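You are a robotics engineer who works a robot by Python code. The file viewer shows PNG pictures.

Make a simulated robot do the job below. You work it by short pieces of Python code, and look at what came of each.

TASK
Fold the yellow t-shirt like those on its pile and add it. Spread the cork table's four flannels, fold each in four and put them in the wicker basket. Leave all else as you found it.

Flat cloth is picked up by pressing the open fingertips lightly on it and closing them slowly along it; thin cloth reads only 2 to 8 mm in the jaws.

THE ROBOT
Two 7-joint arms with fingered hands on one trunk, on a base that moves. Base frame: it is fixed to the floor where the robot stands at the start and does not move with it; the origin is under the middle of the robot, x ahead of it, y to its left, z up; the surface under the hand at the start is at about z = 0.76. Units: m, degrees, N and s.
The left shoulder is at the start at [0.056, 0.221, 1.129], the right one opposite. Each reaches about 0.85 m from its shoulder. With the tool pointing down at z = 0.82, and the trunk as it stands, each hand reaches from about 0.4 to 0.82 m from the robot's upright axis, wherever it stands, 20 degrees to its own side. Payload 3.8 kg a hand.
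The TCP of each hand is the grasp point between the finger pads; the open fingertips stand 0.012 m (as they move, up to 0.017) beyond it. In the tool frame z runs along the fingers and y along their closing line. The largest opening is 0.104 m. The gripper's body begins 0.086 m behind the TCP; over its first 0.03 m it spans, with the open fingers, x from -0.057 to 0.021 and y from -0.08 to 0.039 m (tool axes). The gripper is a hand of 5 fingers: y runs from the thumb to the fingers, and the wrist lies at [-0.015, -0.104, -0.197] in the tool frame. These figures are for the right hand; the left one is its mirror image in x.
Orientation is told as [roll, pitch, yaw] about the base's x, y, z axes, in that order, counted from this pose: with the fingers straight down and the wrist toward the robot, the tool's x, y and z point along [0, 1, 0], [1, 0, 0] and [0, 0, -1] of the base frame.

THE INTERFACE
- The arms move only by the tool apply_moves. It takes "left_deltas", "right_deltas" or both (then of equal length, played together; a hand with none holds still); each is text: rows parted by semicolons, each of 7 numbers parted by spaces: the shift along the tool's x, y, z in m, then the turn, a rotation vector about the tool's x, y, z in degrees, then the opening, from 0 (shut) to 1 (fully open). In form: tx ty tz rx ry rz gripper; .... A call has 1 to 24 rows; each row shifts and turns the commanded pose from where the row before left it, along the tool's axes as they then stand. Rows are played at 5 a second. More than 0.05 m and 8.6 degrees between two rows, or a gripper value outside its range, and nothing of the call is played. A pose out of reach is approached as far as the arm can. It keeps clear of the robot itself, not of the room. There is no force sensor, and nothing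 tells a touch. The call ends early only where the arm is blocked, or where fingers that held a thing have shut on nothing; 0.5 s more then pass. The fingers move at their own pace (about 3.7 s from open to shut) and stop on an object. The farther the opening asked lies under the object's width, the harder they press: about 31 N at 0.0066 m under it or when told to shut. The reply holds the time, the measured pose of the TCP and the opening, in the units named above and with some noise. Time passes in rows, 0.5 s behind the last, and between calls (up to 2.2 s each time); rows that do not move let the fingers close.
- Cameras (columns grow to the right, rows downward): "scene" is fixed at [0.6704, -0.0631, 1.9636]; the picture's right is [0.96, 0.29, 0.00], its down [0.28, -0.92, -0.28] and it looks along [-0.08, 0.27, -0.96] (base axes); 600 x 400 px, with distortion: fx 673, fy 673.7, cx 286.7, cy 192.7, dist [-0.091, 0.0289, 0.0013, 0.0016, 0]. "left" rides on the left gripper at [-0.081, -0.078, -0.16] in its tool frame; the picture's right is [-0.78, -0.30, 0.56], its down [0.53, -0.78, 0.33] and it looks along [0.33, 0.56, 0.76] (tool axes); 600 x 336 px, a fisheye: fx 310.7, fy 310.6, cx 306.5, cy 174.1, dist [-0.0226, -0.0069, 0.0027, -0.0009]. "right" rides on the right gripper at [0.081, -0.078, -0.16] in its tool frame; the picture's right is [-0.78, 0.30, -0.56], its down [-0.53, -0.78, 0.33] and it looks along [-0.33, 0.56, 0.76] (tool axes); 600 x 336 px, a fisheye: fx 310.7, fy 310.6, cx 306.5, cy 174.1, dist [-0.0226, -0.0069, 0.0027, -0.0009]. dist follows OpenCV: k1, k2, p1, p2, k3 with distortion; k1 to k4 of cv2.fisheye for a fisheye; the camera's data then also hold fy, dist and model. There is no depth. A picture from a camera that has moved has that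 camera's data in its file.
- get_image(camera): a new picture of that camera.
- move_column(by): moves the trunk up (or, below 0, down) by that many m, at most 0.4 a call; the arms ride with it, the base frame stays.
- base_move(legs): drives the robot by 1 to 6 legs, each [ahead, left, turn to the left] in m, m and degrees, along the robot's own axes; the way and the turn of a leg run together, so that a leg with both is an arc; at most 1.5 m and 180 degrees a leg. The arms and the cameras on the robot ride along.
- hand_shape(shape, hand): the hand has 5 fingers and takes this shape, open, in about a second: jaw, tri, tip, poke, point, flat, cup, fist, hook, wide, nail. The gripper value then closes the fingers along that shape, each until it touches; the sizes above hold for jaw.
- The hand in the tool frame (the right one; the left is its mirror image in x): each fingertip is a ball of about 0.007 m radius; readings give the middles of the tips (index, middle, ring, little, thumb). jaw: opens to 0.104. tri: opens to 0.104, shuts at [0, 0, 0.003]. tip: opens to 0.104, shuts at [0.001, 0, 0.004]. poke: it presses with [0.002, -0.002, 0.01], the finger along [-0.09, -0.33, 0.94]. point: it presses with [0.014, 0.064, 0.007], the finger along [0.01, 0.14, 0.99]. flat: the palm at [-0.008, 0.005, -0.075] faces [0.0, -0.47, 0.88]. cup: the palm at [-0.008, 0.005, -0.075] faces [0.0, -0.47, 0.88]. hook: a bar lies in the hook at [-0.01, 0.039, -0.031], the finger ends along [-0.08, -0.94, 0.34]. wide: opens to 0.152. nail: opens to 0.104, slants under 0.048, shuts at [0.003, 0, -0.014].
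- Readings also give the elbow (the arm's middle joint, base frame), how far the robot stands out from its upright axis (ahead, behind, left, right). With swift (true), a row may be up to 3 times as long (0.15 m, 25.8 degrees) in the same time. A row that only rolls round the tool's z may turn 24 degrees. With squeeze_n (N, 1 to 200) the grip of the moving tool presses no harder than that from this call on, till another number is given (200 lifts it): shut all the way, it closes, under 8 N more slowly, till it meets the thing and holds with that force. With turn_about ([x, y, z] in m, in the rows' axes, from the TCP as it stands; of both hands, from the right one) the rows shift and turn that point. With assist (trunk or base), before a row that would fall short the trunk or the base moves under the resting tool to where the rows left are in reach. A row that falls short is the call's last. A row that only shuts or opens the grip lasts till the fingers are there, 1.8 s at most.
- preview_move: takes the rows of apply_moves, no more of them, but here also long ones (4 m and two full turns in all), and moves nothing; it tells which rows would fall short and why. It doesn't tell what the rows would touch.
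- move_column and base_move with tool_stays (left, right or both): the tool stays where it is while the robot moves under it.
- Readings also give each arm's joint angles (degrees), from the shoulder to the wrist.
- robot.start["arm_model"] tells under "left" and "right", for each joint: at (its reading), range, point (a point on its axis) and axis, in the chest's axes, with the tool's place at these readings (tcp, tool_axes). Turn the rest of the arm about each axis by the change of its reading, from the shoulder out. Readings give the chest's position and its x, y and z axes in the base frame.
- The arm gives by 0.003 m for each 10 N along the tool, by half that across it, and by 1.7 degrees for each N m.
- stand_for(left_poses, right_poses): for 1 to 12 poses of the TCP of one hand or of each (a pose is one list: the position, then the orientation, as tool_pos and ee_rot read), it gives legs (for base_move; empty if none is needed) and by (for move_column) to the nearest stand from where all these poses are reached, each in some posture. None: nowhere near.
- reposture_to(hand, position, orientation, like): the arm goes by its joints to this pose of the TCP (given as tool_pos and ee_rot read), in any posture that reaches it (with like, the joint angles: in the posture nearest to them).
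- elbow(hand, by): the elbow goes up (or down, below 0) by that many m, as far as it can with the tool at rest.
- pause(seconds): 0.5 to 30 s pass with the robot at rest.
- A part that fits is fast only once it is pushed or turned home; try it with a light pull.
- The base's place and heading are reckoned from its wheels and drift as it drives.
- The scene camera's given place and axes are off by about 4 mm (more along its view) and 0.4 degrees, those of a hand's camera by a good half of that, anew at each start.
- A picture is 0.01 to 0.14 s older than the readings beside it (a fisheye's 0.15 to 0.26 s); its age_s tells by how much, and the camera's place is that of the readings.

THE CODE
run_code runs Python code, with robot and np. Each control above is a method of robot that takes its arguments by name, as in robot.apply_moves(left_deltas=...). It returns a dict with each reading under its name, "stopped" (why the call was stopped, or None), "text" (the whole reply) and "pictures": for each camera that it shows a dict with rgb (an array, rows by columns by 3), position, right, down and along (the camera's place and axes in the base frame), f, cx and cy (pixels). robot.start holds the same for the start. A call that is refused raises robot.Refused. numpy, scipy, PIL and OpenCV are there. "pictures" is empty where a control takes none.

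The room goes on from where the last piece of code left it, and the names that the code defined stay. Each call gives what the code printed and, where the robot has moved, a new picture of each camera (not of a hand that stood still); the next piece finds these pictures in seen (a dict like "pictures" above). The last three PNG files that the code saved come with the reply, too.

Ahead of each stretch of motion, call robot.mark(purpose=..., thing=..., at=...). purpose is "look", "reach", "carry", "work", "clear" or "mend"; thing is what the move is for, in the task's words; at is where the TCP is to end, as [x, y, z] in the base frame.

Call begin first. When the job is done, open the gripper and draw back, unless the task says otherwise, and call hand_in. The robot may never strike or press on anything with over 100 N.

Request:
begin()

```text
The code runs in /workdir/runs/start0.
t: 0.0
left_tool_pos: [0.492, 0.3785, 0.9436]
left_ee_rot: [0.1, -0.2, 0.5]
left_width: 0.1037
left_shape: jaw
left_fingertips: [[-0.0063, 0.0579, 0.0032], [0.011, 0.0587, 0.0035], [0.0281, 0.0599, 0.0005], [0.0436, 0.0572, -0.0191], [-0.0006, -0.0596, 0.002]]
left_joint angles: [20.4, 50.4, 11.8, 117.8, 49.8, -90.8, 14.5]
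left_elbow: [0.1201, 0.4502, 0.9571]
right_tool_pos: [0.4848, -0.1374, 0.9545]
right_ee_rot: [-0.1, -0.4, 0.2]
right_width: 0.1037
right_shape: jaw
right_fingertips: [[0.0056, 0.0582, 0.003], [-0.0108, 0.0584, 0.0037], [-0.0279, 0.0586, -0.0007], [-0.0435, 0.057, -0.0194], [0.0001, -0.0591, 0.0025]]
right_joint angles: [62.1, 46.6, -46.6, 127.2, 42.9, -98.1, 57.5]
right_elbow: [0.2411, -0.4182, 1.0149]
trunk travel left (down, up): [-0.209, 0.248]
robot x, y, heading: [-0.0007, 0.0008, 0.0]
stands out: [0.57, 0.32, 0.52, 0.49]
chest position: [0.017, 0.0002, 1.1354]
chest axes: [[0.987, 0.0, -0.1609], [0.0, 1.0, -0.0001], [0.1609, 0.0, 0.987]]
at 0 s; pictures: scene, right, left
```

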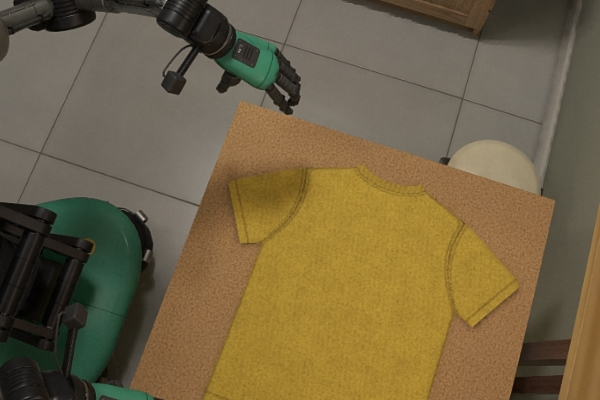

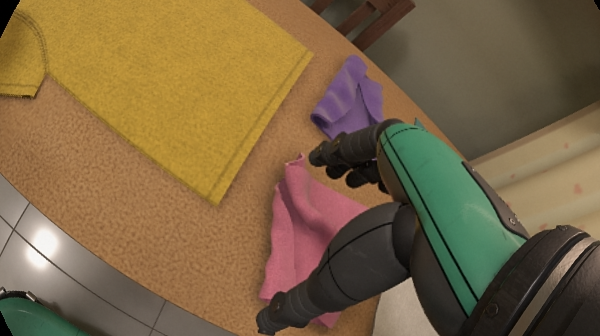

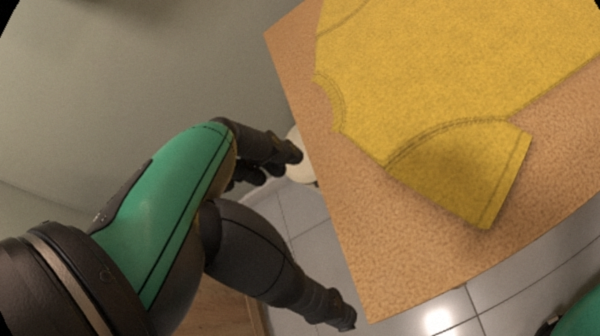

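```python
import numpy as np, cv2, json
from PIL import Image
s=robot.start
print(s.keys())
for k,v in s.items():
    if k not in('pictures','text'): print(k, v)
for c,p in s['pictures'].items():
    print(c,{k:(v if k!='rgb' else v.shape) for k,v in p.items()})
print([m for m in dir(robot) if not m.startswith('_')])
```

```text
dict_keys(['stopped', 'text', 't', 'left_tool_pos', 'left_ee_rot', 'left_width', 'left_shape', 'left_fingertips', 'left_joint angles', 'left_elbow', 'right_tool_pos', 'right_ee_rot', 'right_width', 'right_shape', 'right_fingertips', 'right_joint angles', 'right_elbow', 'trunk travel left (down, up)', 'robot x, y, heading', 'stands out', 'chest position', 'chest axes', 'pictures', 'arm_model'])
stopped None
t 0.0
left_tool_pos [0.492, 0.3785, 0.9436]
left_ee_rot [0.1, -0.2, 0.5]
left_width 0.1037
left_shape jaw
left_fingertips [[-0.0063, 0.0579, 0.0032], [0.011, 0.0587, 0.0035], [0.0281, 0.0599, 0.0005], [0.0436, 0.0572, -0.0191], [-0.0006, -0.0596, 0.002]]
left_joint angles [20.4, 50.4, 11.8, 117.8, 49.8, -90.8, 14.5]
left_elbow [0.1201, 0.4502, 0.9571]
right_tool_pos [0.4848, -0.1374, 0.9545]
right_ee_rot [-0.1, -0.4, 0.2]
right_width 0.1037
right_shape jaw
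right_fingertips [[0.0056, 0.0582, 0.003], [-0.0108, 0.0584, 0.0037], [-0.0279, 0.0586, -0.0007], [-0.0435, 0.057, -0.0194], [0.0001, -0.0591, 0.0025]]
right_joint angles [62.1, 46.6, -46.6, 127.2, 42.9, -98.1, 57.5]
right_elbow [0.2411, -0.4182, 1.0149]
trunk travel left (down, up) [-0.209, 0.248]
robot x, y, heading [-0.0007, 0.0008, 0.0]
stands out [0.57, 0.32, 0.52, 0.49]
chest position [0.017, 0.0002, 1.1354]
chest axes [[0.987, 0.0, -0.1609], [0.0, 1.0, -0.0001], [0.1609, 0.0, 0.987]]
arm_model {'left': {'at': [20.4, 50.45, 11.81, 117.79, 49.78, -90.76, 14.47], 'range': [[-66.0, 170.0], [-23.0, 147.0], [-147.0, 147.0], [2.0, 144.0], [-164.0, 164.0], [-115.0, 115.0], [-172.0, 172.0]], 'point': [[0.0397, 0.152, 0.0002], [0.0397, 0.221, 0.0002], [0.0592, 0.2886, -0.052], [0.1301, 0.4501, -0.1596], [0.217, 0.4464, -0.0938], [0.364, 0.3919, 0.0648], [0.4039, 0.3923, 0.0269]], 'axis': [[0.0, -1.0, -0.0001], [0.9372, 0.0, 0.3488], [-0.2221, -0.7711, 0.5968], [0.4551, -0.6233, -0.636], [-0.6593, 0.2443, -0.7111], [-0.1632, -0.9697, -0.1818], [-0.7252, -0.007, 0.6885]], 'slides': [False, False, False, False, False, False, False], 'tcp': [0.4997, 0.3783, -0.1125], 'tool_axes': [[-0.0091, 1.0, 0.0006], [0.9863, 0.0089, 0.1649], [0.1649, 0.0021, -0.9863]]}, 'right': {'at': [62.09, 46.58, -46.56, 127.17, 42.93, -98.08, 57.45], 'range': [[-66.0, 170.0], [-23.0, 147.0], [-147.0, 147.0], [2.0, 144.0], [-164.0, 164.0], [-115.0, 115.0], [-172.0, 172.0]], 'point': [[0.0397, -0.1521, 0.0002], [0.0397, -0.2212, 0.0002], [0.0929, -0.2848, -0.028], [0.2404, -0.4185, -0.083], [0.2961, -0.3389, -0.0336], [0.3543, -0.1523, 0.0739], [0.3943, -0.1523, 0.0362]], 'axis': [[0.0, -1.0, -0.0001], [-0.4679, 0.0, -0.8838], [0.6074, -0.7264, -0.3216], [-0.1016, -0.4726, 0.8754], [0.2608, 0.8365, 0.4819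], [0.5795, -0.5349, 0.6149], [0.7278, 0.0001, -0.6858]], 'slides': [False, False, False, False, False, False, False], 'tcp': [0.4905, -0.1375, -0.103], 'tool_axes': [[-0.0026, 1.0, -0.0027], [0.9857, 0.003, 0.1685], [0.1686, -0.0022, -0.9857]]}}
scene {'position': array([ 0.6704, -0.0631,  1.9636]), 'right': array([0.9563, 0.2923, 0.    ]), 'down': array([ 0.2804, -0.9175, -0.2821]), 'along': array([-0.0824,  0.2697, -0.9594]), 'f': 673.0, 'cx': 286.7, 'cy': 192.7, 'fy': 673.7, 'dist': array([-0.091 ,  0.0289,  0.0013,  0.0016,  0.    ]), 'model': 'radial', 'age_s': 0.037, 'rgb': (400, 600, 3)}
right {'position': array([ 0.4051, -0.0565,  1.1136]), 'right': array([ 0.2954, -0.7727,  0.5617]), 'down': array([-0.7721, -0.5394, -0.336 ]), 'along': array([ 0.5626, -0.3345, -0.756 ]), 'f': 310.7, 'cx': 306.5, 'cy': 174.1, 'fy': 310.6, 'dist': array([-0.0226, -0.0069,  0.0027, -0.0009]), 'model': 'fisheye', 'age_s': 0.204, 'rgb': (336, 600, 3)}
left {'position': array([0.4151, 0.2966, 1.1023]), 'right': array([-0.2863, -0.7786, -0.5585]), 'down': array([-0.7811,  0.5273, -0.3347]), 'along': array([ 0.555 ,  0.3404, -0.759 ]), 'f': 310.7, 'cx': 306.5, 'cy': 174.1, 'fy': 310.6, 'dist': array([-0.0226, -0.0069,  0.0027, -0.0009]), 'model': 'fisheye', 'age_s': 0.223, 'rgb': (336, 600, 3)}
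['Refused', 'start']
at 0 s; pictures: none, as the robot has not moved
```

```python
from scipy.spatial.transform import Rotation as Rot
def proj(p,P):
    P=np.asarray(P,float).reshape(-1,3)
    R=np.array([p['right'],p['down'],p['along']])
    Q=(P-p['position'])@R.T
    d=p['dist']
    if p['model']=='fisheye':
        r=np.hypot(Q[:,0],Q[:,1])+1e-12; th=np.arctan2(r,Q[:,2])
        td=th*(1+d[0]*th**2+d[1]*th**4+d[2]*th**6+d[3]*th**8)
        u=p['f']*td*Q[:,0]/r+p['cx']; v=p['fy']*td*Q[:,1]/r+p['cy']
        bad=th>1.35
    else:
        x=Q[:,0]/Q[:,2]; y=Q[:,1]/Q[:,2]; r2=x*x+y*y
        k=1+d[0]*r2+d[1]*r2**2+d[4]*r2**3
        u=p['f']*(x*k+2*d[2]*x*y+d[3]*(r2+2*x*x))+p['cx']
        v=p['fy']*(y*k+d[2]*(r2+2*y*y)+2*d[3]*x*y)+p['cy']
        bad=(Q[:,2]<=0)|(r2>1)
    u[bad]=-1e4; v[bad]=-1e4
    return np.stack([u,v],1)
def ray(p,uv):
    uv=np.asarray(uv,float).reshape(-1,2)
    d=p['dist']
    if p['model']=='fisheye':
        x=(uv[:,0]-p['cx'])/p['f']; y=(uv[:,1]-p['cy'])/p['fy']; td=np.hypot(x,y)+1e-12; th=td.copy()
        for _ in range(20): th=td/(1+d[0]*th**2+d[1]*th**4+d[2]*th**6+d[3]*th**8)
        Q=np.stack([np.sin(th)*x/td,np.sin(th)*y/td,np.cos(th)],1)
    else:
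        K=np.array([[p['f'],0,p['cx']],[0,p['fy'],p['cy']],[0,0,1]])
        n=cv2.undistortPoints(uv.reshape(-1,1,2),K,np.array(d)).reshape(-1,2)
        Q=np.c_[n,np.ones(len(n))]; Q/=np.linalg.norm(Q,axis=1)[:,None]
    R=np.array([p['right'],p['down'],p['along']])
    return Q@R
def unproj(p,uv,z=0.76):
    D=ray(p,uv); t=(z-p['position'][2])/D[:,2]
    return p['position']+D*t[:,None]
def tri(obs):
    A=np.zeros((3,3));b=np.zeros(3)
    for p,uv in obs:
        d=ray(p,uv)[0]; M=np.eye(3)-np.outer(d,d); A+=M; b+=M@p['position']
    X=np.linalg.solve(A,b)
    return X,[np.round(proj(p,X)[0]-uv,1) for p,uv in obs]
def ortho(p,xr,yr,z=0.76,res=0.002,grid=0.1,name=None):
    # up = +x, left = +y
    xs=np.arange(xr[1],xr[0],-res); ys=np.arange(yr[1],yr[0],-res)
    X,Y=np.meshgrid(xs,ys,indexing='ij')
    uv=proj(p,np.stack([X.ravel(),Y.ravel(),np.full(X.size,z)],1)).astype(np.float32)
    im=cv2.remap(np.ascontiguousarray(p['rgb']),uv[:,0].reshape(X.shape),uv[:,1].reshape(X.shape),cv2.INTER_CUBIC)
    if grid:
        ov=im.copy()
        for x in np.arange(np.ceil(xr[0]/grid)*grid,xr[1],grid):
            r=int(round((xr[1]-x)/res)); cv2.line(ov,(0,r),(im.shape[1],r),(0,255,255),1)
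        for y in np.arange(np.ceil(yr[0]/grid)*grid,yr[1],grid):
            c=int(round((yr[1]-y)/res)); cv2.line(ov,(c,0),(c,im.shape[0]),(0,255,255),1)
        im=cv2.addWeighted(ov,0.3,im,0.7,0)
        for x in np.arange(np.ceil(xr[0]/grid)*grid,xr[1],grid):
            r=int(round((xr[1]-x)/res)); cv2.putText(im,'%.2f'%x,(2,r-2),0,0.38,(255,255,255),1)
        for y in np.arange(np.ceil(yr[0]/grid)*grid,yr[1],grid):
            c=int(round((yr[1]-y)/res)); cv2.putText(im,'%.2f'%y,(c+2,10),0,0.38,(255,255,255),1)
    if name: Image.fromarray(im).save(name)
    return im
def up(p,name,k=2,box=None,gam=1.0):
    im=p['rgb'] if isinstance(p,dict) else p
    if box: im=im[box[1]:box[3],box[0]:box[2]]
    im=cv2.resize(im,None,fx=k,fy=k,interpolation=cv2.INTER_CUBIC)
    if gam!=1: im=(255*(im/255.)**gam).astype(np.uint8)
    Image.fromarray(im).save(name)
P0=s['pictures']
ortho(P0['scene'],(0.2,1.3),(-0.4,0.7),name='a.png',res=0.0014)
ortho(P0['right'],(0.2,1.4),(-1.1,0.3),name='b.png',res=0.0016)
up(P0['right'],'c.png',2.4)
```

```text
at 0 s; pictures: a.png, b.png, c.png
```

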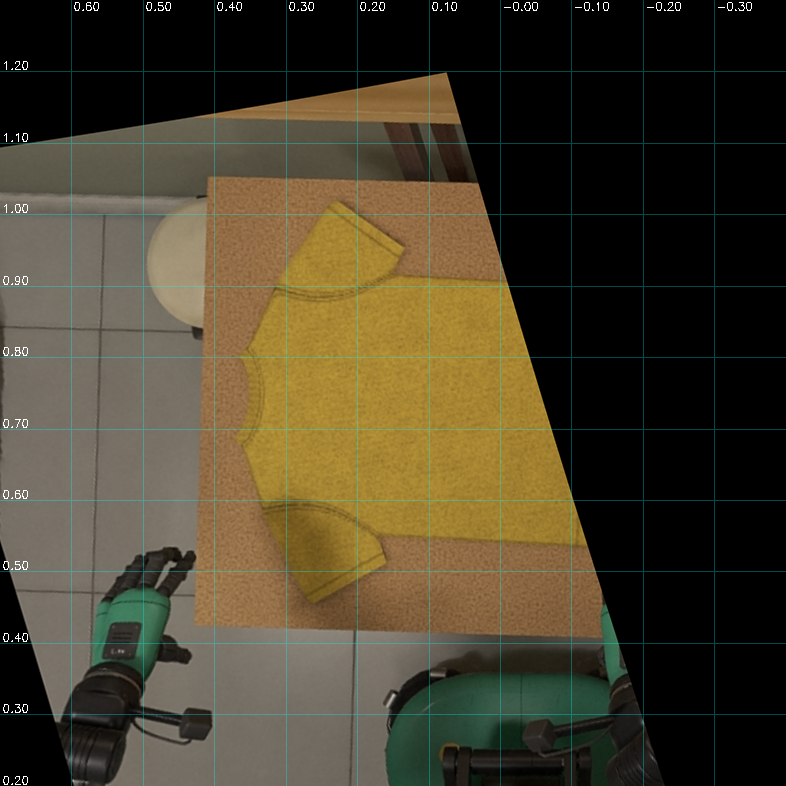

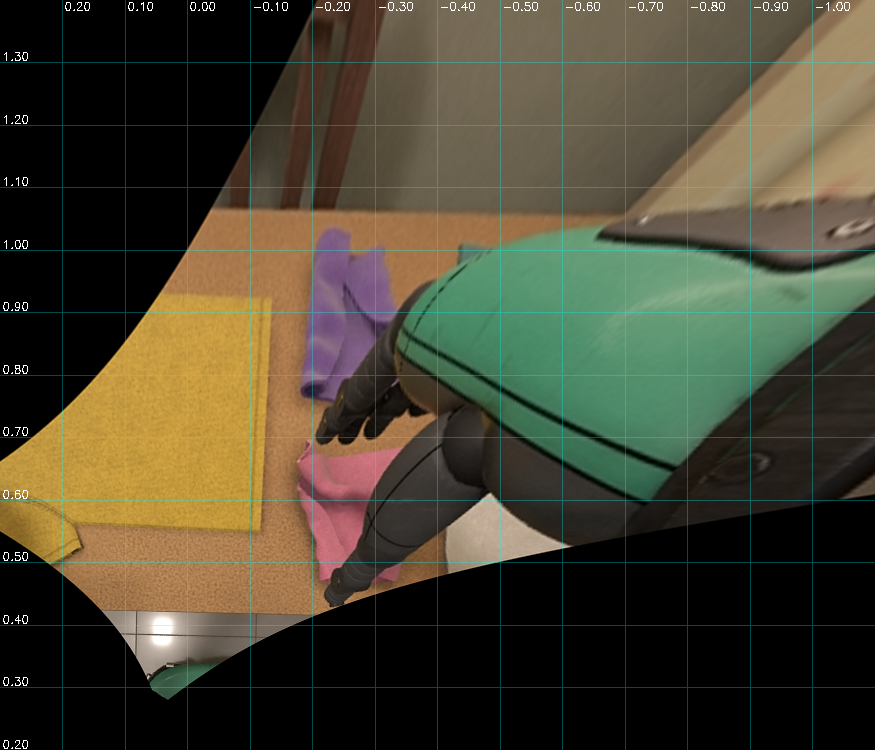

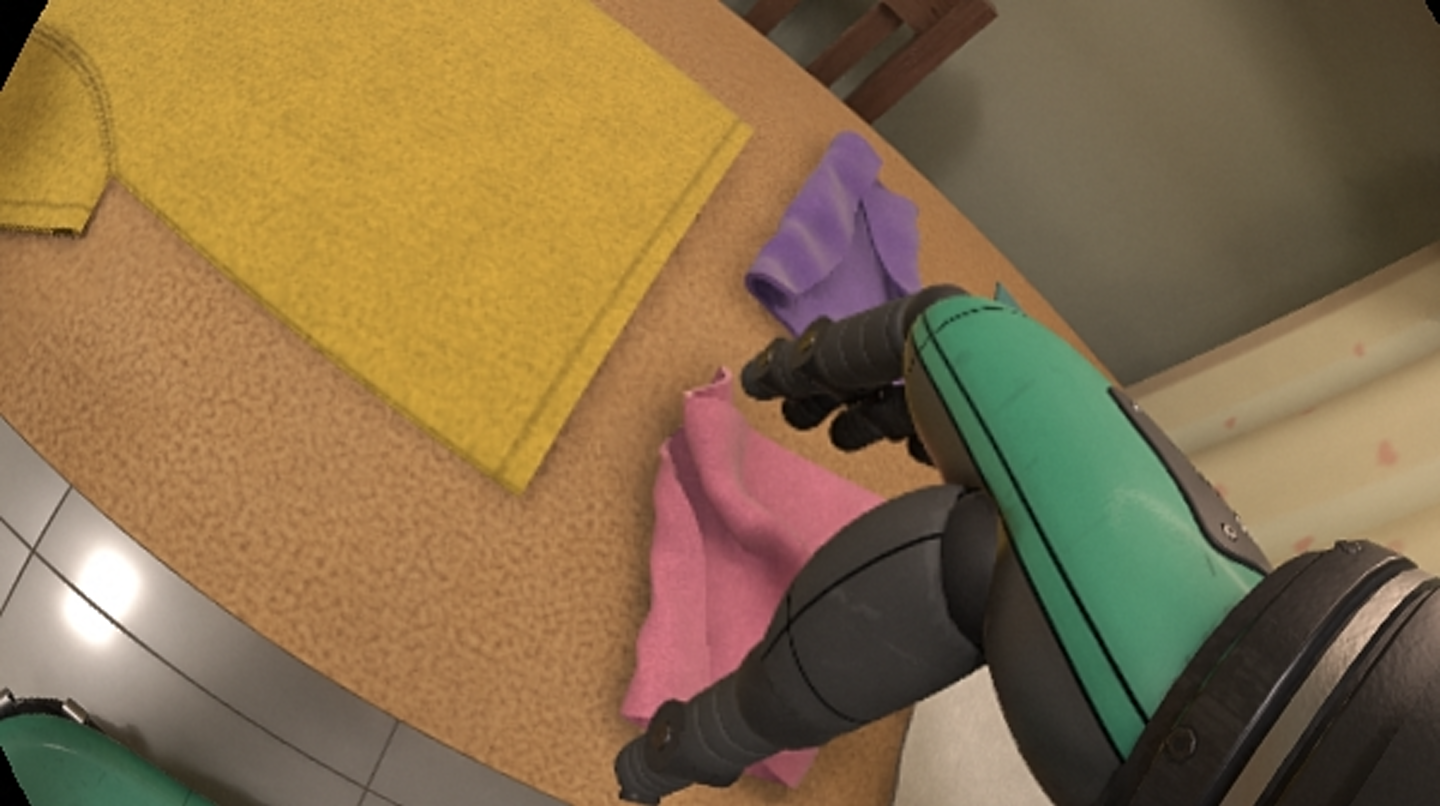

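```python
from scipy.spatial.transform import Slerp
R0=np.array([[0,1,0],[1,0,0],[0,0,-1.]]).T
def RR(r,p,y): return Rot.from_euler('xyz',[r,p,y],degrees=True).as_matrix()@R0
def rpy(R): return Rot.from_matrix(R@R0.T).as_euler('xyz',degrees=True)
ST={'r':s}
CMD={}
def sync(r,hands=('left','right'),grip=False):
    for h in hands:
        g=CMD[h][2] if h in CMD else 1.0
        CMD[h]=[np.array(r[h+'_tool_pos'],float),RR(*r[h+'_ee_rot']),g]
sync(s)
def seg_n(a,b,step=0.045,ang=8.0):
    d=np.linalg.norm(b[0]-a[0]); an=np.degrees(Rot.from_matrix(a[1].T@b[1]).magnitude())
    return max(1,int(np.ceil(max(d/step,an/ang)-1e-9)))
def interp(a,b,n):
    rv=Rot.from_matrix(a[1].T@b[1]).as_rotvec()
    return [[a[0]+(b[0]-a[0])*t,a[1]@Rot.from_rotvec(rv*t).as_matrix(),b[2]] for t in np.arange(1,n+1)/n]
def rows_of(start,poses):
    out=[];a=start
    for b in poses:
        d=a[1].T@(b[0]-a[0]); rv=np.degrees(Rot.from_matrix(a[1].T@b[1]).as_rotvec())
        out.append(' '.join('%.5f'%v for v in d)+' '+' '.join('%.3f'%v for v in rv)+' %.4f'%b[2]); a=b
    return out
def W(p,R=None,g=None): return [None if p is None else np.array(p,float),(RR(*R) if (R is not None and np.ndim(R)==1) else R),g]
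def plan(left=None,right=None,step=0.045,ang=8.0,ns=None):
    wp={h:w for h,w in(('left',left),('right',right)) if w}
    n=max(len(w) for w in wp.values()); cur={h:CMD[h] for h in wp}; out={h:[] for h in wp}
    for i in range(n):
        tg={}
        for h,w in wp.items():
            b=w[i] if i<len(w) and w[i] is not None else [None]*3
            tg[h]=[b[j] if b[j] is not None else cur[h][j] for j in range(3)]
        st=step[i] if np.ndim(step) else step
        k=max(seg_n(cur[h],tg[h],st,ang) for h in wp)
        if ns and ns[i]: k=max(k,ns[i])
        for h in wp: out[h]+=interp(cur[h],tg[h],k); cur[h]=tg[h]
    return out
def brief(r):
    print('t',r.get('t'),'stopped:',r['stopped'],'| base',r.get('robot x, y, heading'),'trunk',r.get('trunk travel left (down, up)'))
    for h in('left','right'): print(' ',h,r[h+'_tool_pos'],r[h+'_ee_rot'],'w',r[h+'_width'],'q',r[h+'_joint angles'])
def play(out,quiet=False,**kw):
    n=len(next(iter(out.values()))); r=None
    nchunk=int(np.ceil(n/24)); sz=int(np.ceil(n/nchunk))
    for i in range(0,n,sz):
        args={h+'_deltas':'; '.join(rows_of(CMD[h],out[h][i:i+sz])) for h in out}
        r=robot.apply_moves(**args,**kw); ST['r']=r
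        for h in out: CMD[h]=list(out[h][i:i+sz][-1])
        if r['stopped']:
            print('STOPPED',r['text']); sync(r,tuple(out)); break
        if 'short' in r['text'] : print(r['text'])
    if not quiet: brief(r)
    return r
def go(left=None,right=None,step=0.045,ang=8.0,ns=None,quiet=False,**kw):
    return play(plan(left,right,step,ang,ns),quiet=quiet,**kw)
def prev(left=None,right=None):
    args={}
    for h,w in(('left',left),('right',right)):
        if w:
            cur=CMD[h];ps=[]
            for b in w:
                cur=[b[j] if b[j] is not None else cur[j] for j in range(3)]; ps.append(cur)
            args[h+'_deltas']='; '.join(rows_of(CMD[h],ps))
    r=robot.preview_move(**args); print(r['text']); return r
CAMT={'right':(np.array([0.081,-0.078,-0.16]),np.array([[-0.78,0.30,-0.56],[-0.53,-0.78,0.33],[-0.33,0.56,0.76]])),
      'left':(np.array([-0.081,-0.078,-0.16]),np.array([[-0.78,-0.30,0.56],[0.53,-0.78,0.33],[0.33,0.56,0.76]]))}
def fakecam(h,pos,R):
    if np.ndim(R)==1: R=RR(*R)
    p=dict(P0[h]); o,A=CAMT[h]; p['position']=np.array(pos)+R@o
    p['right'],p['down'],p['along']=[R@a for a in A]; return p
for h,pos,o in(('right',(0.45,-0.40,1.25),(10,-25,-35)),('left',(0.40,0.45,1.25),(-10,-35,45))):
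    c=fakecam(h,pos,o); print(h,c['position'].round(2),c['right'].round(2),c['down'].round(2),c['along'].round(2))
    prev(**{h:[W(pos,o)]})
```

```text
right [ 0.36 -0.28  1.37] [-0.42 -0.76  0.5 ] [-0.7  -0.08 -0.71] [ 0.58 -0.64 -0.49]
every row is in reach
right fingertips at the last pose, as now bent (base frame): [[0.497, -0.425, 1.273], [0.489, -0.44, 1.27], [0.479, -0.454, 1.271], [0.461, -0.464, 1.285], [0.406, -0.369, 1.224]]
left [0.32 0.3  1.35] [ 0.61 -0.62 -0.51] [-0.61  0.05 -0.79] [ 0.51  0.79 -0.34]
every row is in reach
left fingertips at the last pose, as now bent (base frame): [[0.439, 0.479, 1.282], [0.429, 0.493, 1.279], [0.417, 0.506, 1.281], [0.396, 0.51, 1.292], [0.367, 0.416, 1.215]]
at 0 s; pictures: scene
```

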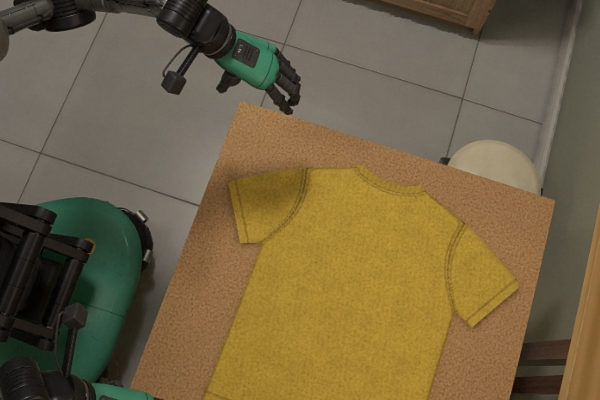

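```python
robot.mark(purpose="look",thing="pile of t-shirts and wicker basket",at=[0.42,-0.40,1.25])
r=go(left=[W((0.38,0.45,1.25),(0,-35,55))],right=[W((0.42,-0.40,1.25),(0,-20,-50))])
print(r['text'])
print(r['pictures'].keys())
```

```text
t 3.1 stopped: None | base [-0.0007, 0.0008, 0.0] trunk [-0.209, 0.248]
  left [0.3798, 0.4494, 1.2498] [0.2, -35.1, 54.9] w 0.1037 q [41.3, 104.8, 12.2, 132.4, 54.9, -108.2, 72.6]
  right [0.4187, -0.4003, 1.2506] [0.2, -20.2, -50.2] w 0.1037 q [163.0, 73.0, -107.4, 118.5, 64.7, -115.2, 71.2]
t: 3.1
left_tool_pos: [0.3798, 0.4494, 1.2498]
left_ee_rot: [0.2, -35.1, 54.9]
left_width: 0.1037
left_shape: jaw
left_fingertips: [[-0.0063, 0.0579, 0.0032], [0.011, 0.0587, 0.0035], [0.0281, 0.0599, 0.0005], [0.0436, 0.0572, -0.0191], [-0.0006, -0.0596, 0.002]]
left_joint angles: [41.3, 104.8, 12.2, 132.4, 54.9, -108.2, 72.6]
left_elbow: [0.038, 0.502, 1.2129]
right_tool_pos: [0.4187, -0.4003, 1.2506]
right_ee_rot: [0.2, -20.2, -50.2]
right_width: 0.1037
right_shape: jaw
right_fingertips: [[0.0056, 0.0582, 0.003], [-0.0108, 0.0584, 0.0037], [-0.0279, 0.0586, -0.0007], [-0.0435, 0.057, -0.0194], [0.0001, -0.0591, 0.0025]]
right_joint angles: [163.0, 73.0, -107.4, 118.5, 64.7, -115.2, 71.2]
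right_elbow: [0.1139, -0.4919, 1.227]
left joints allow a turn about the tool's z of: [120.0, -80.0]
right joints allow a turn about the tool's z of: [0.0, -160.0]
trunk travel left (down, up): [-0.209, 0.248]
robot x, y, heading: [-0.0007, 0.0008, 0.0]
stands out: [0.47, 0.32, 0.58, 0.56]
chest position: [0.0169, 0.0002, 1.1357]
chest axes: [[0.987, -0.0001, -0.1605], [0.0, 1.0, -0.0001], [0.1605, 0.0001, 0.987]]
dict_keys([])
at 3 s; pictures: scene, right, left
```

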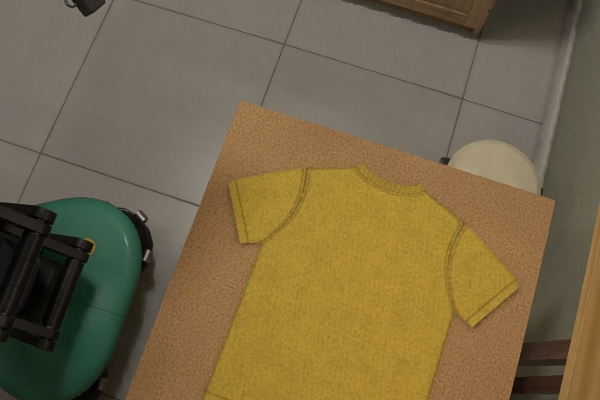

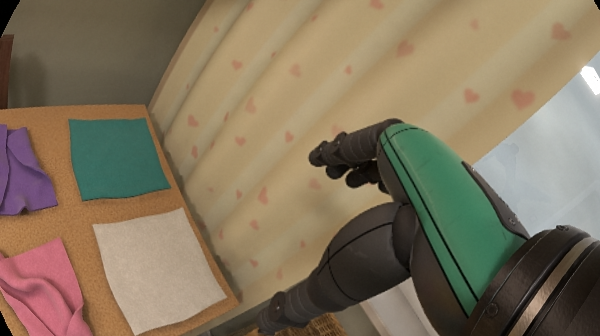

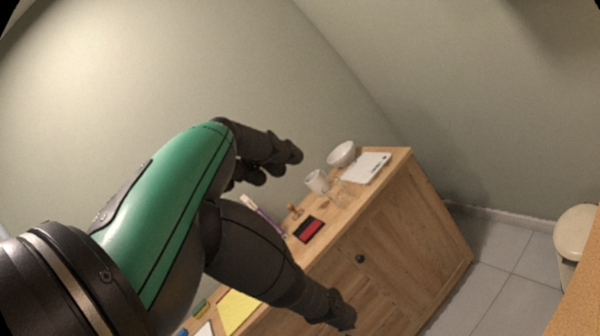

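```python
P1=dict(seen)
ortho(P1['right'],(0.2,1.2),(-1.0,0.0),name='a.png',res=0.0012)
up(P1['right'],'b.png',2.4,gam=0.8)
up(P1['left'],'c.png',2.4,gam=0.8)
```

```text
at 3 s; pictures: a.png, b.png, c.png
```

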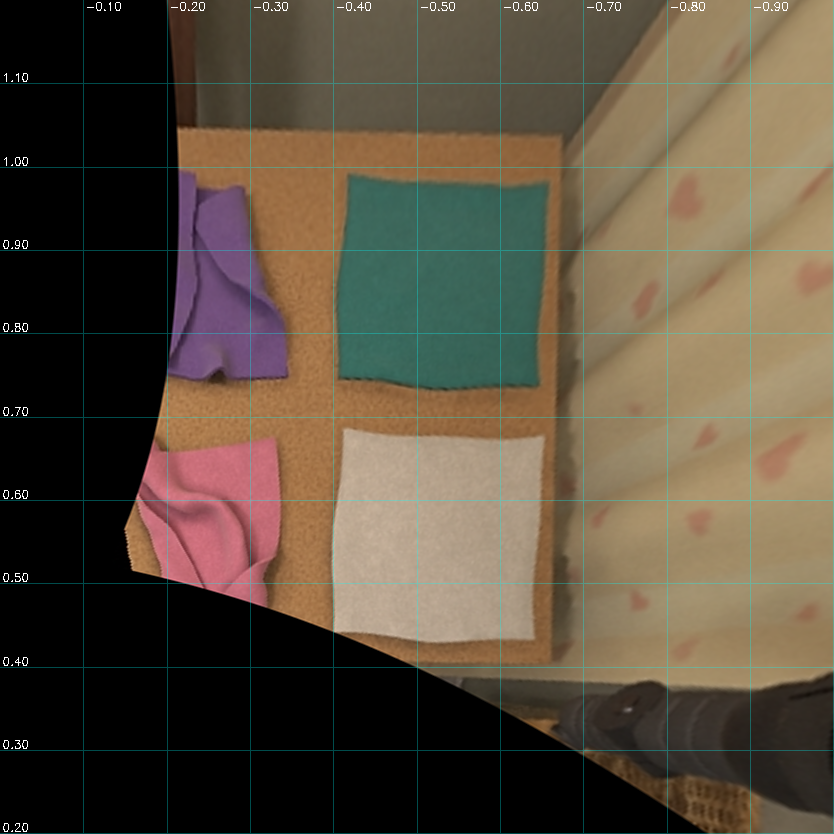

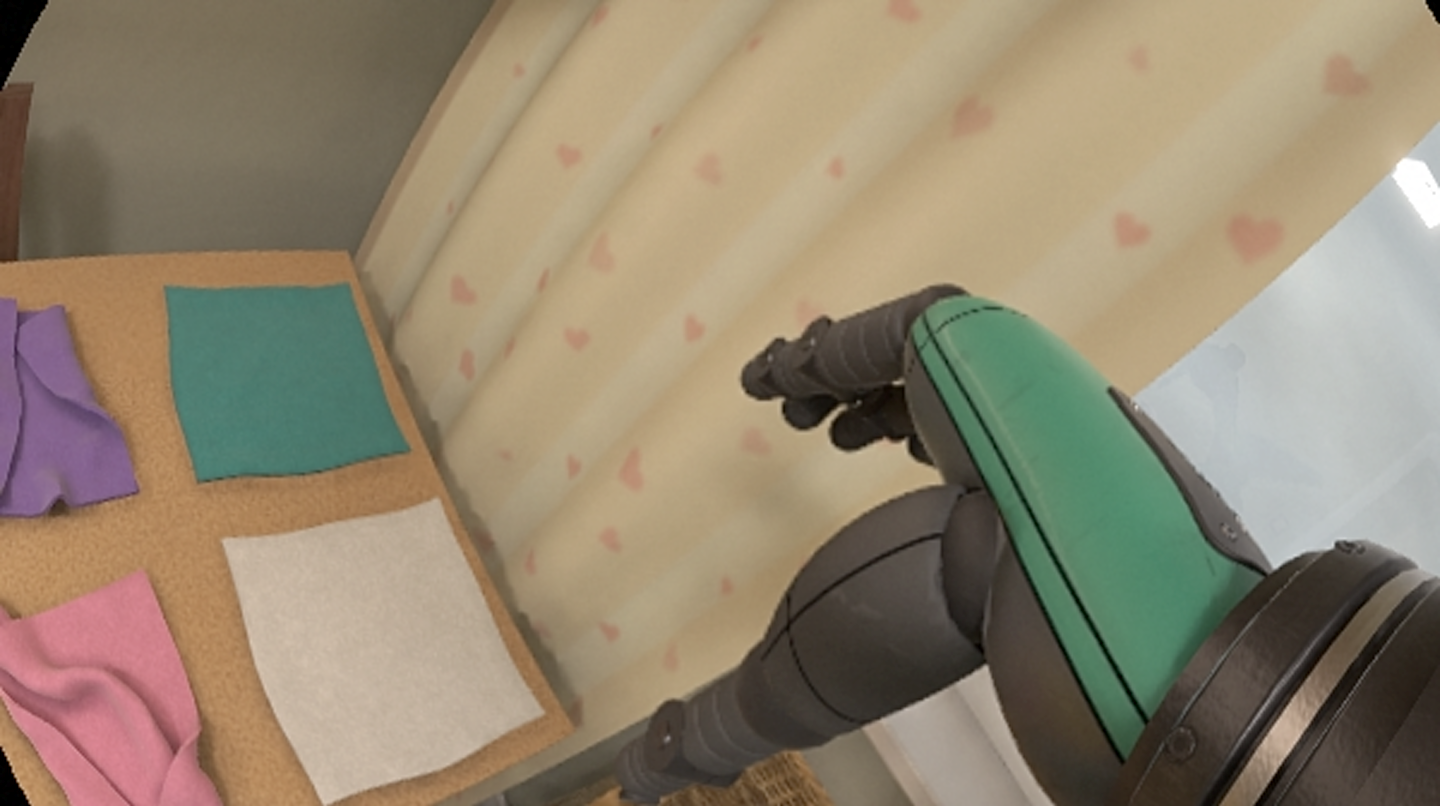

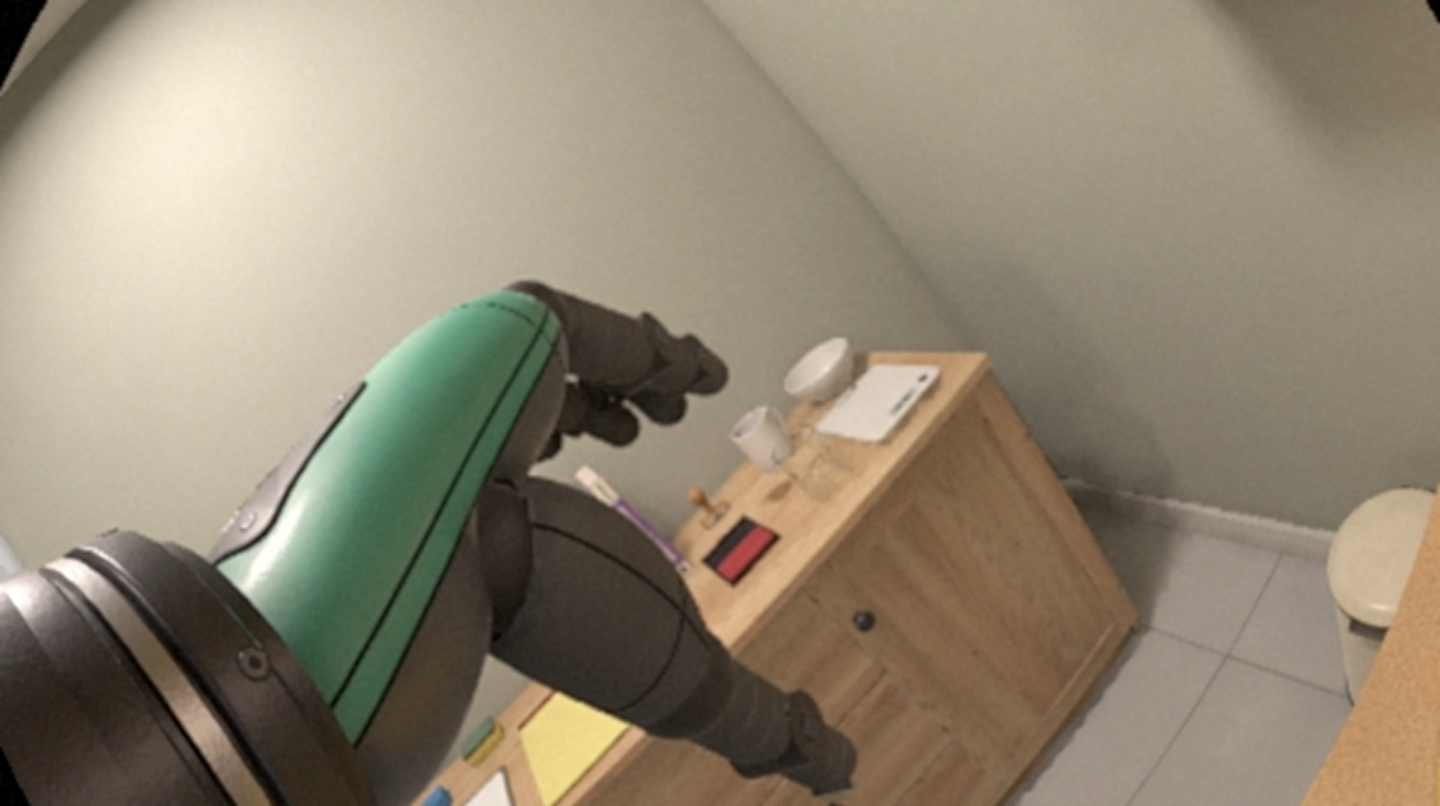

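```python
for h,pos,o in(('right',(0.22,-0.50,1.15),(0,-20,-115)),('right',(0.22,-0.48,1.15),(0,-30,-130)),('left',(0.10,0.62,1.2),(0,-35,120)),('left',(0.10,0.62,1.2),(0,-35,135))):
    c=fakecam(h,pos,o); print(h,c['position'].round(2),c['right'].round(2),c['down'].round(2),c['along'].round(2))
    prev(**{h:[W(pos,o)]})
print(unproj(P1['right'],[[330,315],[345,335]],0.5),unproj(P1['right'],[[330,315],[345,335]],0.0))
```

```text
right [ 0.35 -0.42  1.27] [-0.75  0.25  0.63] [-0.22  0.79 -0.58] [-0.63 -0.57 -0.52]
right hand would fall short: row 1 (row 1: joint 1, 6 at its end (1 is at the shoulder); short by 0.238 m and 63.0 degrees; another posture of the arm reaches the last pose; with assist the robot looks for a place from which the rows are in reach)
right fingertips at the last pose, as now bent (base frame): [[0.201, -0.553, 1.167], [0.185, -0.547, 1.167], [0.17, -0.538, 1.17], [0.16, -0.524, 1.188], [0.242, -0.45, 1.128]]
right [ 0.38 -0.42  1.25] [-0.58  0.52  0.63] [-0.08  0.73 -0.68] [-0.81 -0.45 -0.38]
right hand would fall short: row 1 (row 1: joint 1, 6 at its end (1 is at the shoulder); short by 0.232 m and 78.0 degrees; another posture of the arm reaches the last pose; with assist the robot looks for a place from which the rows are in reach)
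right fingertips at the last pose, as now bent (base frame): [[0.19, -0.523, 1.177], [0.176, -0.513, 1.176], [0.165, -0.501, 1.18], [0.16, -0.483, 1.195], [0.251, -0.441, 1.119]]
left [0.25 0.53 1.29] [ 0.64  0.46 -0.63] [-0.23 -0.65 -0.72] [-0.73  0.61 -0.3 ]
left hand would fall short: row 1 (row 1: joint 2, 6 at its end (1 is at the shoulder); short by 0.018 m and 4.0 degrees; another posture of the arm reaches the last pose; with assist the robot looks for a place from which the rows are in reach)
left fingertips at the last pose, as now bent (base frame): [[0.08, 0.665, 1.231], [0.065, 0.658, 1.231], [0.051, 0.648, 1.235], [0.044, 0.629, 1.249], [0.123, 0.579, 1.165]]
left [0.27 0.57 1.29] [ 0.5   0.6  -0.63] [-0.06 -0.69 -0.72] [-0.87  0.4  -0.3 ]
left hand would fall short: row 1 (row 1: joint 2, 6 at its end (1 is at the shoulder); short by 0.085 m and 21.0 degrees; another posture of the arm reaches the last pose; with assist the robot looks for a place from which the rows are in reach)
left fingertips at the last pose, as now bent (base frame): [[0.069, 0.659, 1.231], [0.056, 0.648, 1.231], [0.045, 0.634, 1.235], [0.044, 0.614, 1.249], [0.133, 0.586, 1.165]]
[[ 0.17803891 -1.17101137  0.5       ]
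 [ 0.0691251  -1.17625222  0.5       ]] [[ 0.05238905 -1.69773106  0.        ]
 [-0.11882531 -1.70596978  0.        ]]
at 3 s; pictures: scene
```

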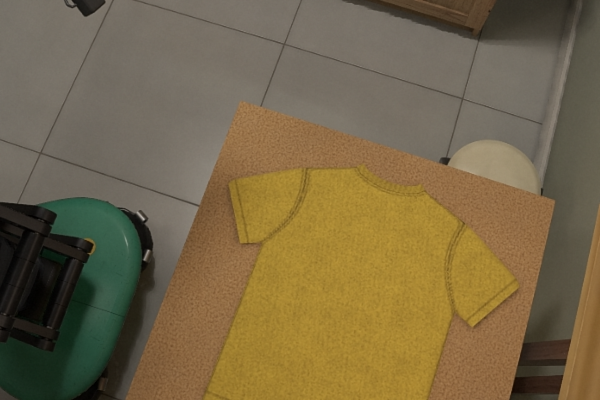

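```python
def pano(ps,name,az=(180,-180),el=(35,-85),res=0.25,gam=0.8):
    A,E=np.meshgrid(np.radians(np.arange(az[0],az[1],-res)),np.radians(np.arange(el[0],el[1],-res)))
    D=np.stack([np.cos(E)*np.cos(A),np.cos(E)*np.sin(A),np.sin(E)],-1).reshape(-1,3)
    out=np.zeros(A.shape+(3,),np.uint8)
    for p in ps:
        uv=proj(p,p['position']+D).astype(np.float32)
        im=cv2.remap(np.ascontiguousarray(p['rgb']),uv[:,0].reshape(A.shape),uv[:,1].reshape(A.shape),cv2.INTER_LINEAR)
        m=im.sum(2)>0; out[m]=im[m]
    out=(255*(out/255.)**gam).astype(np.uint8)
    for a in range(int(np.ceil(az[1]/30)*30),az[0],30):
        cv2.putText(out,str(a),(int((az[0]-a)/res),12),0,0.4,(0,255,255),1)
    for e in range(-75,el[0],15):
        cv2.putText(out,str(e),(0,int((el[0]-e)/res)),0,0.4,(0,255,255),1)
    Image.fromarray(out).save(name)
pano([P1['left'],P1['right']],'a.png',az=(140,-140),res=0.2)
AM=s['arm_model']
def fk(h,q,full=False):
    m=AM[h]; R=np.eye(3); t=np.zeros(3); pts=[];axs=[]
    for i in range(7):
        a=np.array(m['axis'][i]);a/=np.linalg.norm(a); p=np.array(m['point'][i])
        pts.append(R@p+t); axs.append(R@a)
        Ri=Rot.from_rotvec(a*np.radians(q[i]-m['at'][i])).as_matrix()
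        t=t+R@(p-Ri@p); R=R@Ri
    pos=R@np.array(m['tcp'])+t; Rt=R@np.array(m['tool_axes']).T
    return (pos,Rt,np.array(pts),np.array(axs)) if full else (pos,Rt)
def chest(r): return np.array(r['chest position']),np.array(r['chest axes']).T
r=ST['r']; c,Rc=chest(r)
for h in('left','right'):
    p,R=fk(h,r[h+'_joint angles']); print(c+Rc@p,rpy(Rc@R),r[h+'_tool_pos'],r[h+'_ee_rot'])
```

```text
[0.37960582 0.44959192 1.25030876] [  0.07854919 -35.12698921  54.99016393] [0.3798, 0.4494, 1.2498] [0.2, -35.1, 54.9]
[ 0.41807196 -0.40042445  1.25053967] [  0.15315946 -20.13503442 -50.18130725] [0.4187, -0.4003, 1.2506] [0.2, -20.2, -50.2]
at 3 s; pictures: a.png
```

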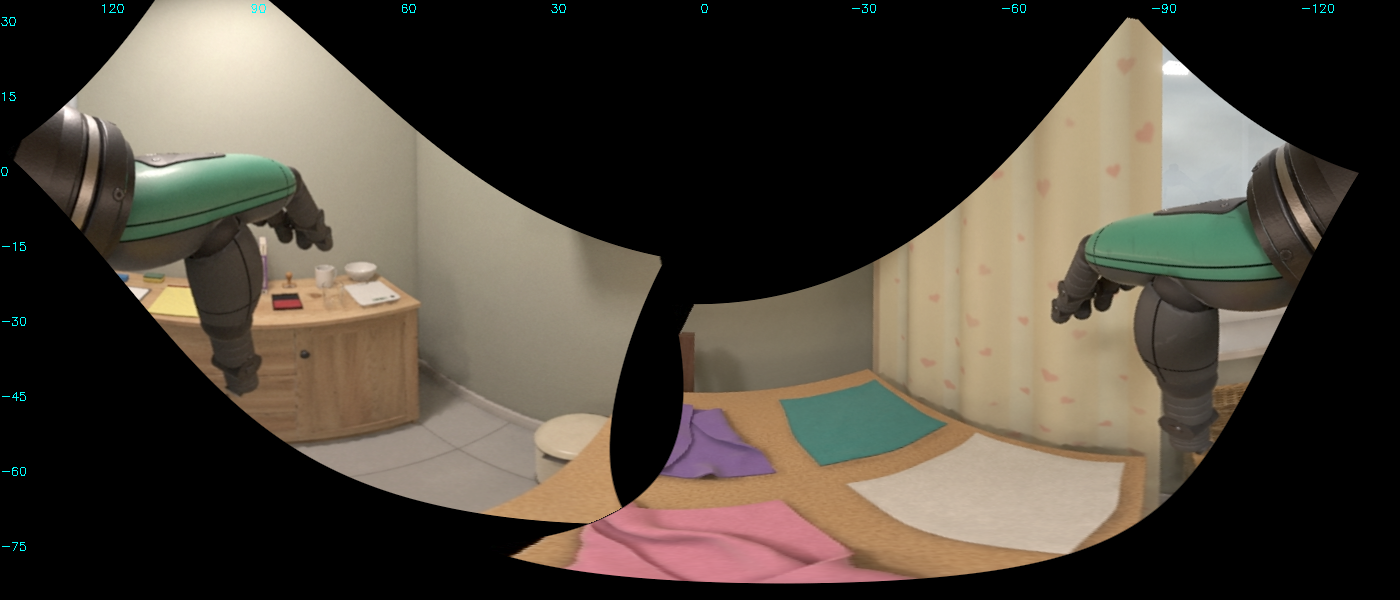

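```python
from scipy.optimize import least_squares
def fkj(h,q):
    p,R,pts,ax=fk(h,q,True)
    J=np.vstack([np.cross(ax,p-pts).T,ax.T]); return p,R,J
def ik(h,pos,R,q0,ch=None,iters=60,mid=0.0):
    c,Rc=ch if ch is not None else chest(ST['r'])
    if np.ndim(R)==1: R=RR(*R)
    pt=Rc.T@(np.array(pos)-c); Rt=Rc.T@R
    lo,hi=np.array(AM[h]['range']).T; q=np.clip(np.array(q0,float),lo,hi)
    for it in range(iters):
        p,Rq,J=fkj(h,q); e=np.r_[pt-p,0.3*Rot.from_matrix(Rt@Rq.T).as_rotvec()]; J=J.copy(); J[3:]*=0.3
        if np.linalg.norm(e)<2e-4: break
        act=np.ones(7,bool)
        for _ in range(3):
            Ja=J*act; dq=np.degrees(Ja.T@np.linalg.solve(Ja@Ja.T+1e-4*np.eye(6),e))
            dq*=min(1,20/(np.abs(dq).max()+1e-9))
            bad=((q<=lo+1e-6)&(dq<0))|((q>=hi-1e-6)&(dq>0))
            if not bad.any(): break
            act&=~bad
        q=np.clip(q+dq,lo,hi)
    return q,np.linalg.norm(e),np.minimum(q-lo,hi-q).min()
rng=np.random.default_rng(0)
def ikall(h,pos,R,n=25,ch=None):
    lo,hi=np.array(AM[h]['range']).T; res=[]
    for i in range(n):
        q0=np.array([30,45,0,90,30,-60,0])+rng.normal(size=7)*np.array([40,30,50,20,70,30,80])
        q,e,m=ik(h,pos,R,q0,ch)
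        if e<1e-3: res.append((m,q))
    res.sort(key=lambda a:-a[0]); return res
for h,pos,o in(('right',(0.15,-0.52,1.15),(0,-25,-110)),('right',(0.10,-0.55,1.2),(0,-35,-125)),('right',(0.2,-0.55,1.2),(0,-40,-110)),('left',(0.05,0.68,1.2),(0,-40,135)),('left',(0.0,0.70,1.15),(0,-40,140))):
    res=ikall(h,pos,o); print(h,pos,o,[(round(m),q.round()) for m,q in res[:3]])
prev(left=[W((0.0,0.70,1.15),(0,-40,135))])
```

```text
right (0.15, -0.52, 1.15) (0, -25, -110) []
right (0.1, -0.55, 1.2) (0, -35, -125) [(5, array([  82.,   -8.,   39.,  139., -109.,  -62.,   -7.])), (5, array([ 72.,   6.,  35., 139., -99., -78., -11.])), (5, array([  72.,    4.,   35.,  139., -100.,  -76.,  -11.]))]
right (0.2, -0.55, 1.2) (0, -40, -110) [(7, array([ 58.,  10.,  26., 137., -86., -90.,  -7.])), (7, array([ 56.,  15.,  25., 137., -83., -96.,  -6.])), (2, array([  47.,   33.,   23.,  137.,  -72., -113.,   -2.]))]
left (0.05, 0.68, 1.2) (0, -40, 135) [(24, array([ 54.,  34.,  52., 120., -78., -83.,   4.])), (24, array([ 58.,  32.,  52., 120., -81., -80.,   3.])), (24, array([ 61.,  30.,  52., 120., -83., -77.,   3.]))]
left (0.0, 0.7, 1.15) (0, -40, 140) [(24, array([136.,   3.,  85., 120., -39.,  20., -80.])), (24, array([ 39.,  35.,  66., 120., -72., -83.,  12.])), (24, array([ 65.,  24.,  65., 120., -86., -62.,   7.]))]
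every row is in reach
left fingertips at the last pose, as now bent (base frame): [[-0.029, 0.737, 1.185], [-0.042, 0.726, 1.185], [-0.053, 0.712, 1.189], [-0.053, 0.691, 1.201], [0.031, 0.669, 1.111]]
at 3 s; pictures: scene
```

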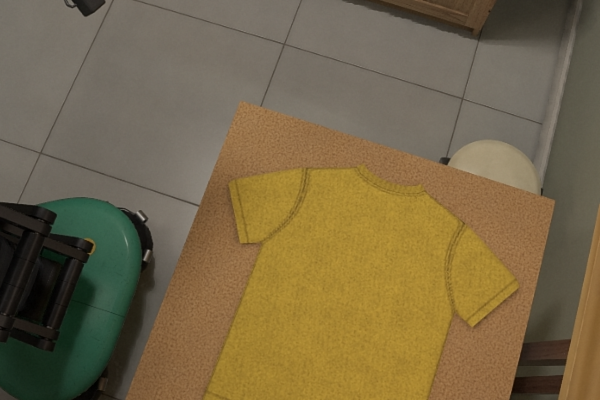

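```python
for pos,o in(((0.10,-0.58,1.15),(0,-30,-90)),((0.05,-0.60,1.15),(0,-40,-90)),((0.15,-0.6,1.1),(0,-30,-90)),((0.1,-0.62,1.1),(0,-40,-100)),((0.2,-0.58,1.15),(-20,-30,-90))):
    c=fakecam('right',pos,o); print(pos,o,c['position'].round(2),c['along'].round(2))
    prev(right=[W(pos,o)])
```

```text
(0.1, -0.58, 1.15) (0, -30, -90) [ 0.18 -0.43  1.25] [-0.33 -0.86 -0.38]
right hand would fall short: row 1 (row 1: joint 1, 6 at its end (1 is at the shoulder); short by 0.369 m and 40.0 degrees; the last pose is in reach with the trunk moved by -0.05 m; with assist the robot looks for a place from which the rows are in reach)
right fingertips at the last pose, as now bent (base frame): [[0.105, -0.631, 1.177], [0.088, -0.633, 1.176], [0.071, -0.631, 1.18], [0.056, -0.619, 1.195], [0.099, -0.53, 1.119]]
(0.05, -0.6, 1.15) (0, -40, -90) [ 0.13 -0.44  1.22] [-0.33 -0.92 -0.22]
right hand would fall short: row 1 (row 1: joint 1, 6 at its end (1 is at the shoulder); short by 0.421 m and 44.0 degrees; the last pose is in reach with the trunk moved by -0.1 m; with assist the robot looks for a place from which the rows are in reach)
right fingertips at the last pose, as now bent (base frame): [[0.055, -0.646, 1.185], [0.038, -0.647, 1.185], [0.021, -0.645, 1.188], [0.006, -0.631, 1.201], [0.049, -0.556, 1.111]]
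(0.15, -0.6, 1.1) (0, -30, -90) [ 0.23 -0.45  1.2 ] [-0.33 -0.86 -0.38]
right hand would fall short: row 1 (row 1: joint 1, 6 at its end (1 is at the shoulder); short by 0.354 m and 40.0 degrees; the last pose is in reach with the trunk moved by -0.1 m; with assist the robot looks for a place from which the rows are in reach)
right fingertips at the last pose, as now bent (base frame): [[0.155, -0.651, 1.127], [0.138, -0.653, 1.126], [0.121, -0.651, 1.13], [0.106, -0.639, 1.145], [0.149, -0.55, 1.069]]
(0.1, -0.62, 1.1) (0, -40, -100) [ 0.21 -0.47  1.17] [-0.48 -0.85 -0.22]
right hand would fall short: row 1 (row 1: joint 1, 6 at its end (1 is at the shoulder); short by 0.405 m and 53.0 degrees; the last pose is in reach with the trunk moved by -0.1 m; with assist the robot looks for a place from which the rows are in reach)
right fingertips at the last pose, as now bent (base frame): [[0.097, -0.666, 1.135], [0.08, -0.665, 1.135], [0.063, -0.659, 1.138], [0.051, -0.643, 1.151], [0.107, -0.576, 1.061]]
(0.2, -0.58, 1.15) (-20, -30, -90) [ 0.33 -0.45  1.22] [-0.57 -0.79 -0.24]
right hand would fall short: row 1 (row 1: joint 1, 6 at its end (1 is at the shoulder); short by 0.291 m and 51.0 degrees; another posture of the arm reaches the last pose; with assist the robot looks for a place from which the rows are in reach)
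right fingertips at the last pose, as now bent (base frame): [[0.203, -0.632, 1.175], [0.187, -0.631, 1.18], [0.173, -0.626, 1.188], [0.165, -0.613, 1.207], [0.198, -0.53, 1.119]]
at 3 s; pictures: scene
```

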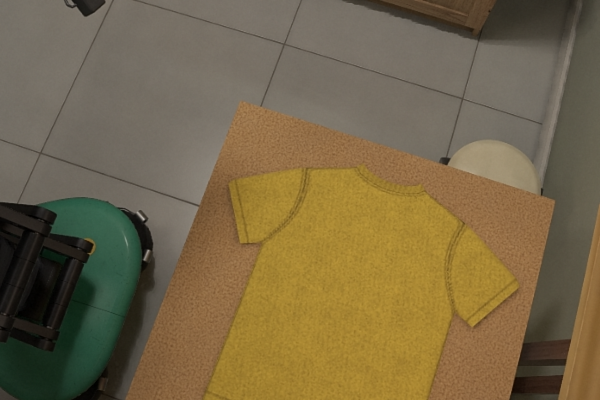

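```python
robot.mark(purpose="look",thing="pile of t-shirts",at=[0.0,0.70,1.15])
r=go(left=[W((0.0,0.70,1.15),(0,-40,135))])
p=robot.get_image(camera='left'); print(p.keys(), p['pictures'].keys())
P2={'left':p['pictures']['left']}
pano([P2['left']],'a.png',az=(250,70),res=0.14,el=(35,-75))
```

```text
t 5.9 stopped: None | base [-0.0007, 0.0008, 0.0] trunk [-0.209, 0.248]
  left [-0.001, 0.6993, 1.1501] [-0.3, -40.1, 135.3] w 0.1037 q [83.7, 146.9, -67.6, 123.5, 30.8, -115.1, 91.8]
  right [0.4185, -0.4002, 1.2509] [0.3, -20.2, -50.2] w 0.1037 q [163.0, 72.8, -107.3, 118.4, 64.8, -115.2, 71.2]
dict_keys(['stopped', 'text', 'taken', 'pictures']) dict_keys(['left'])
at 6 s; pictures: scene, left, a.png
```

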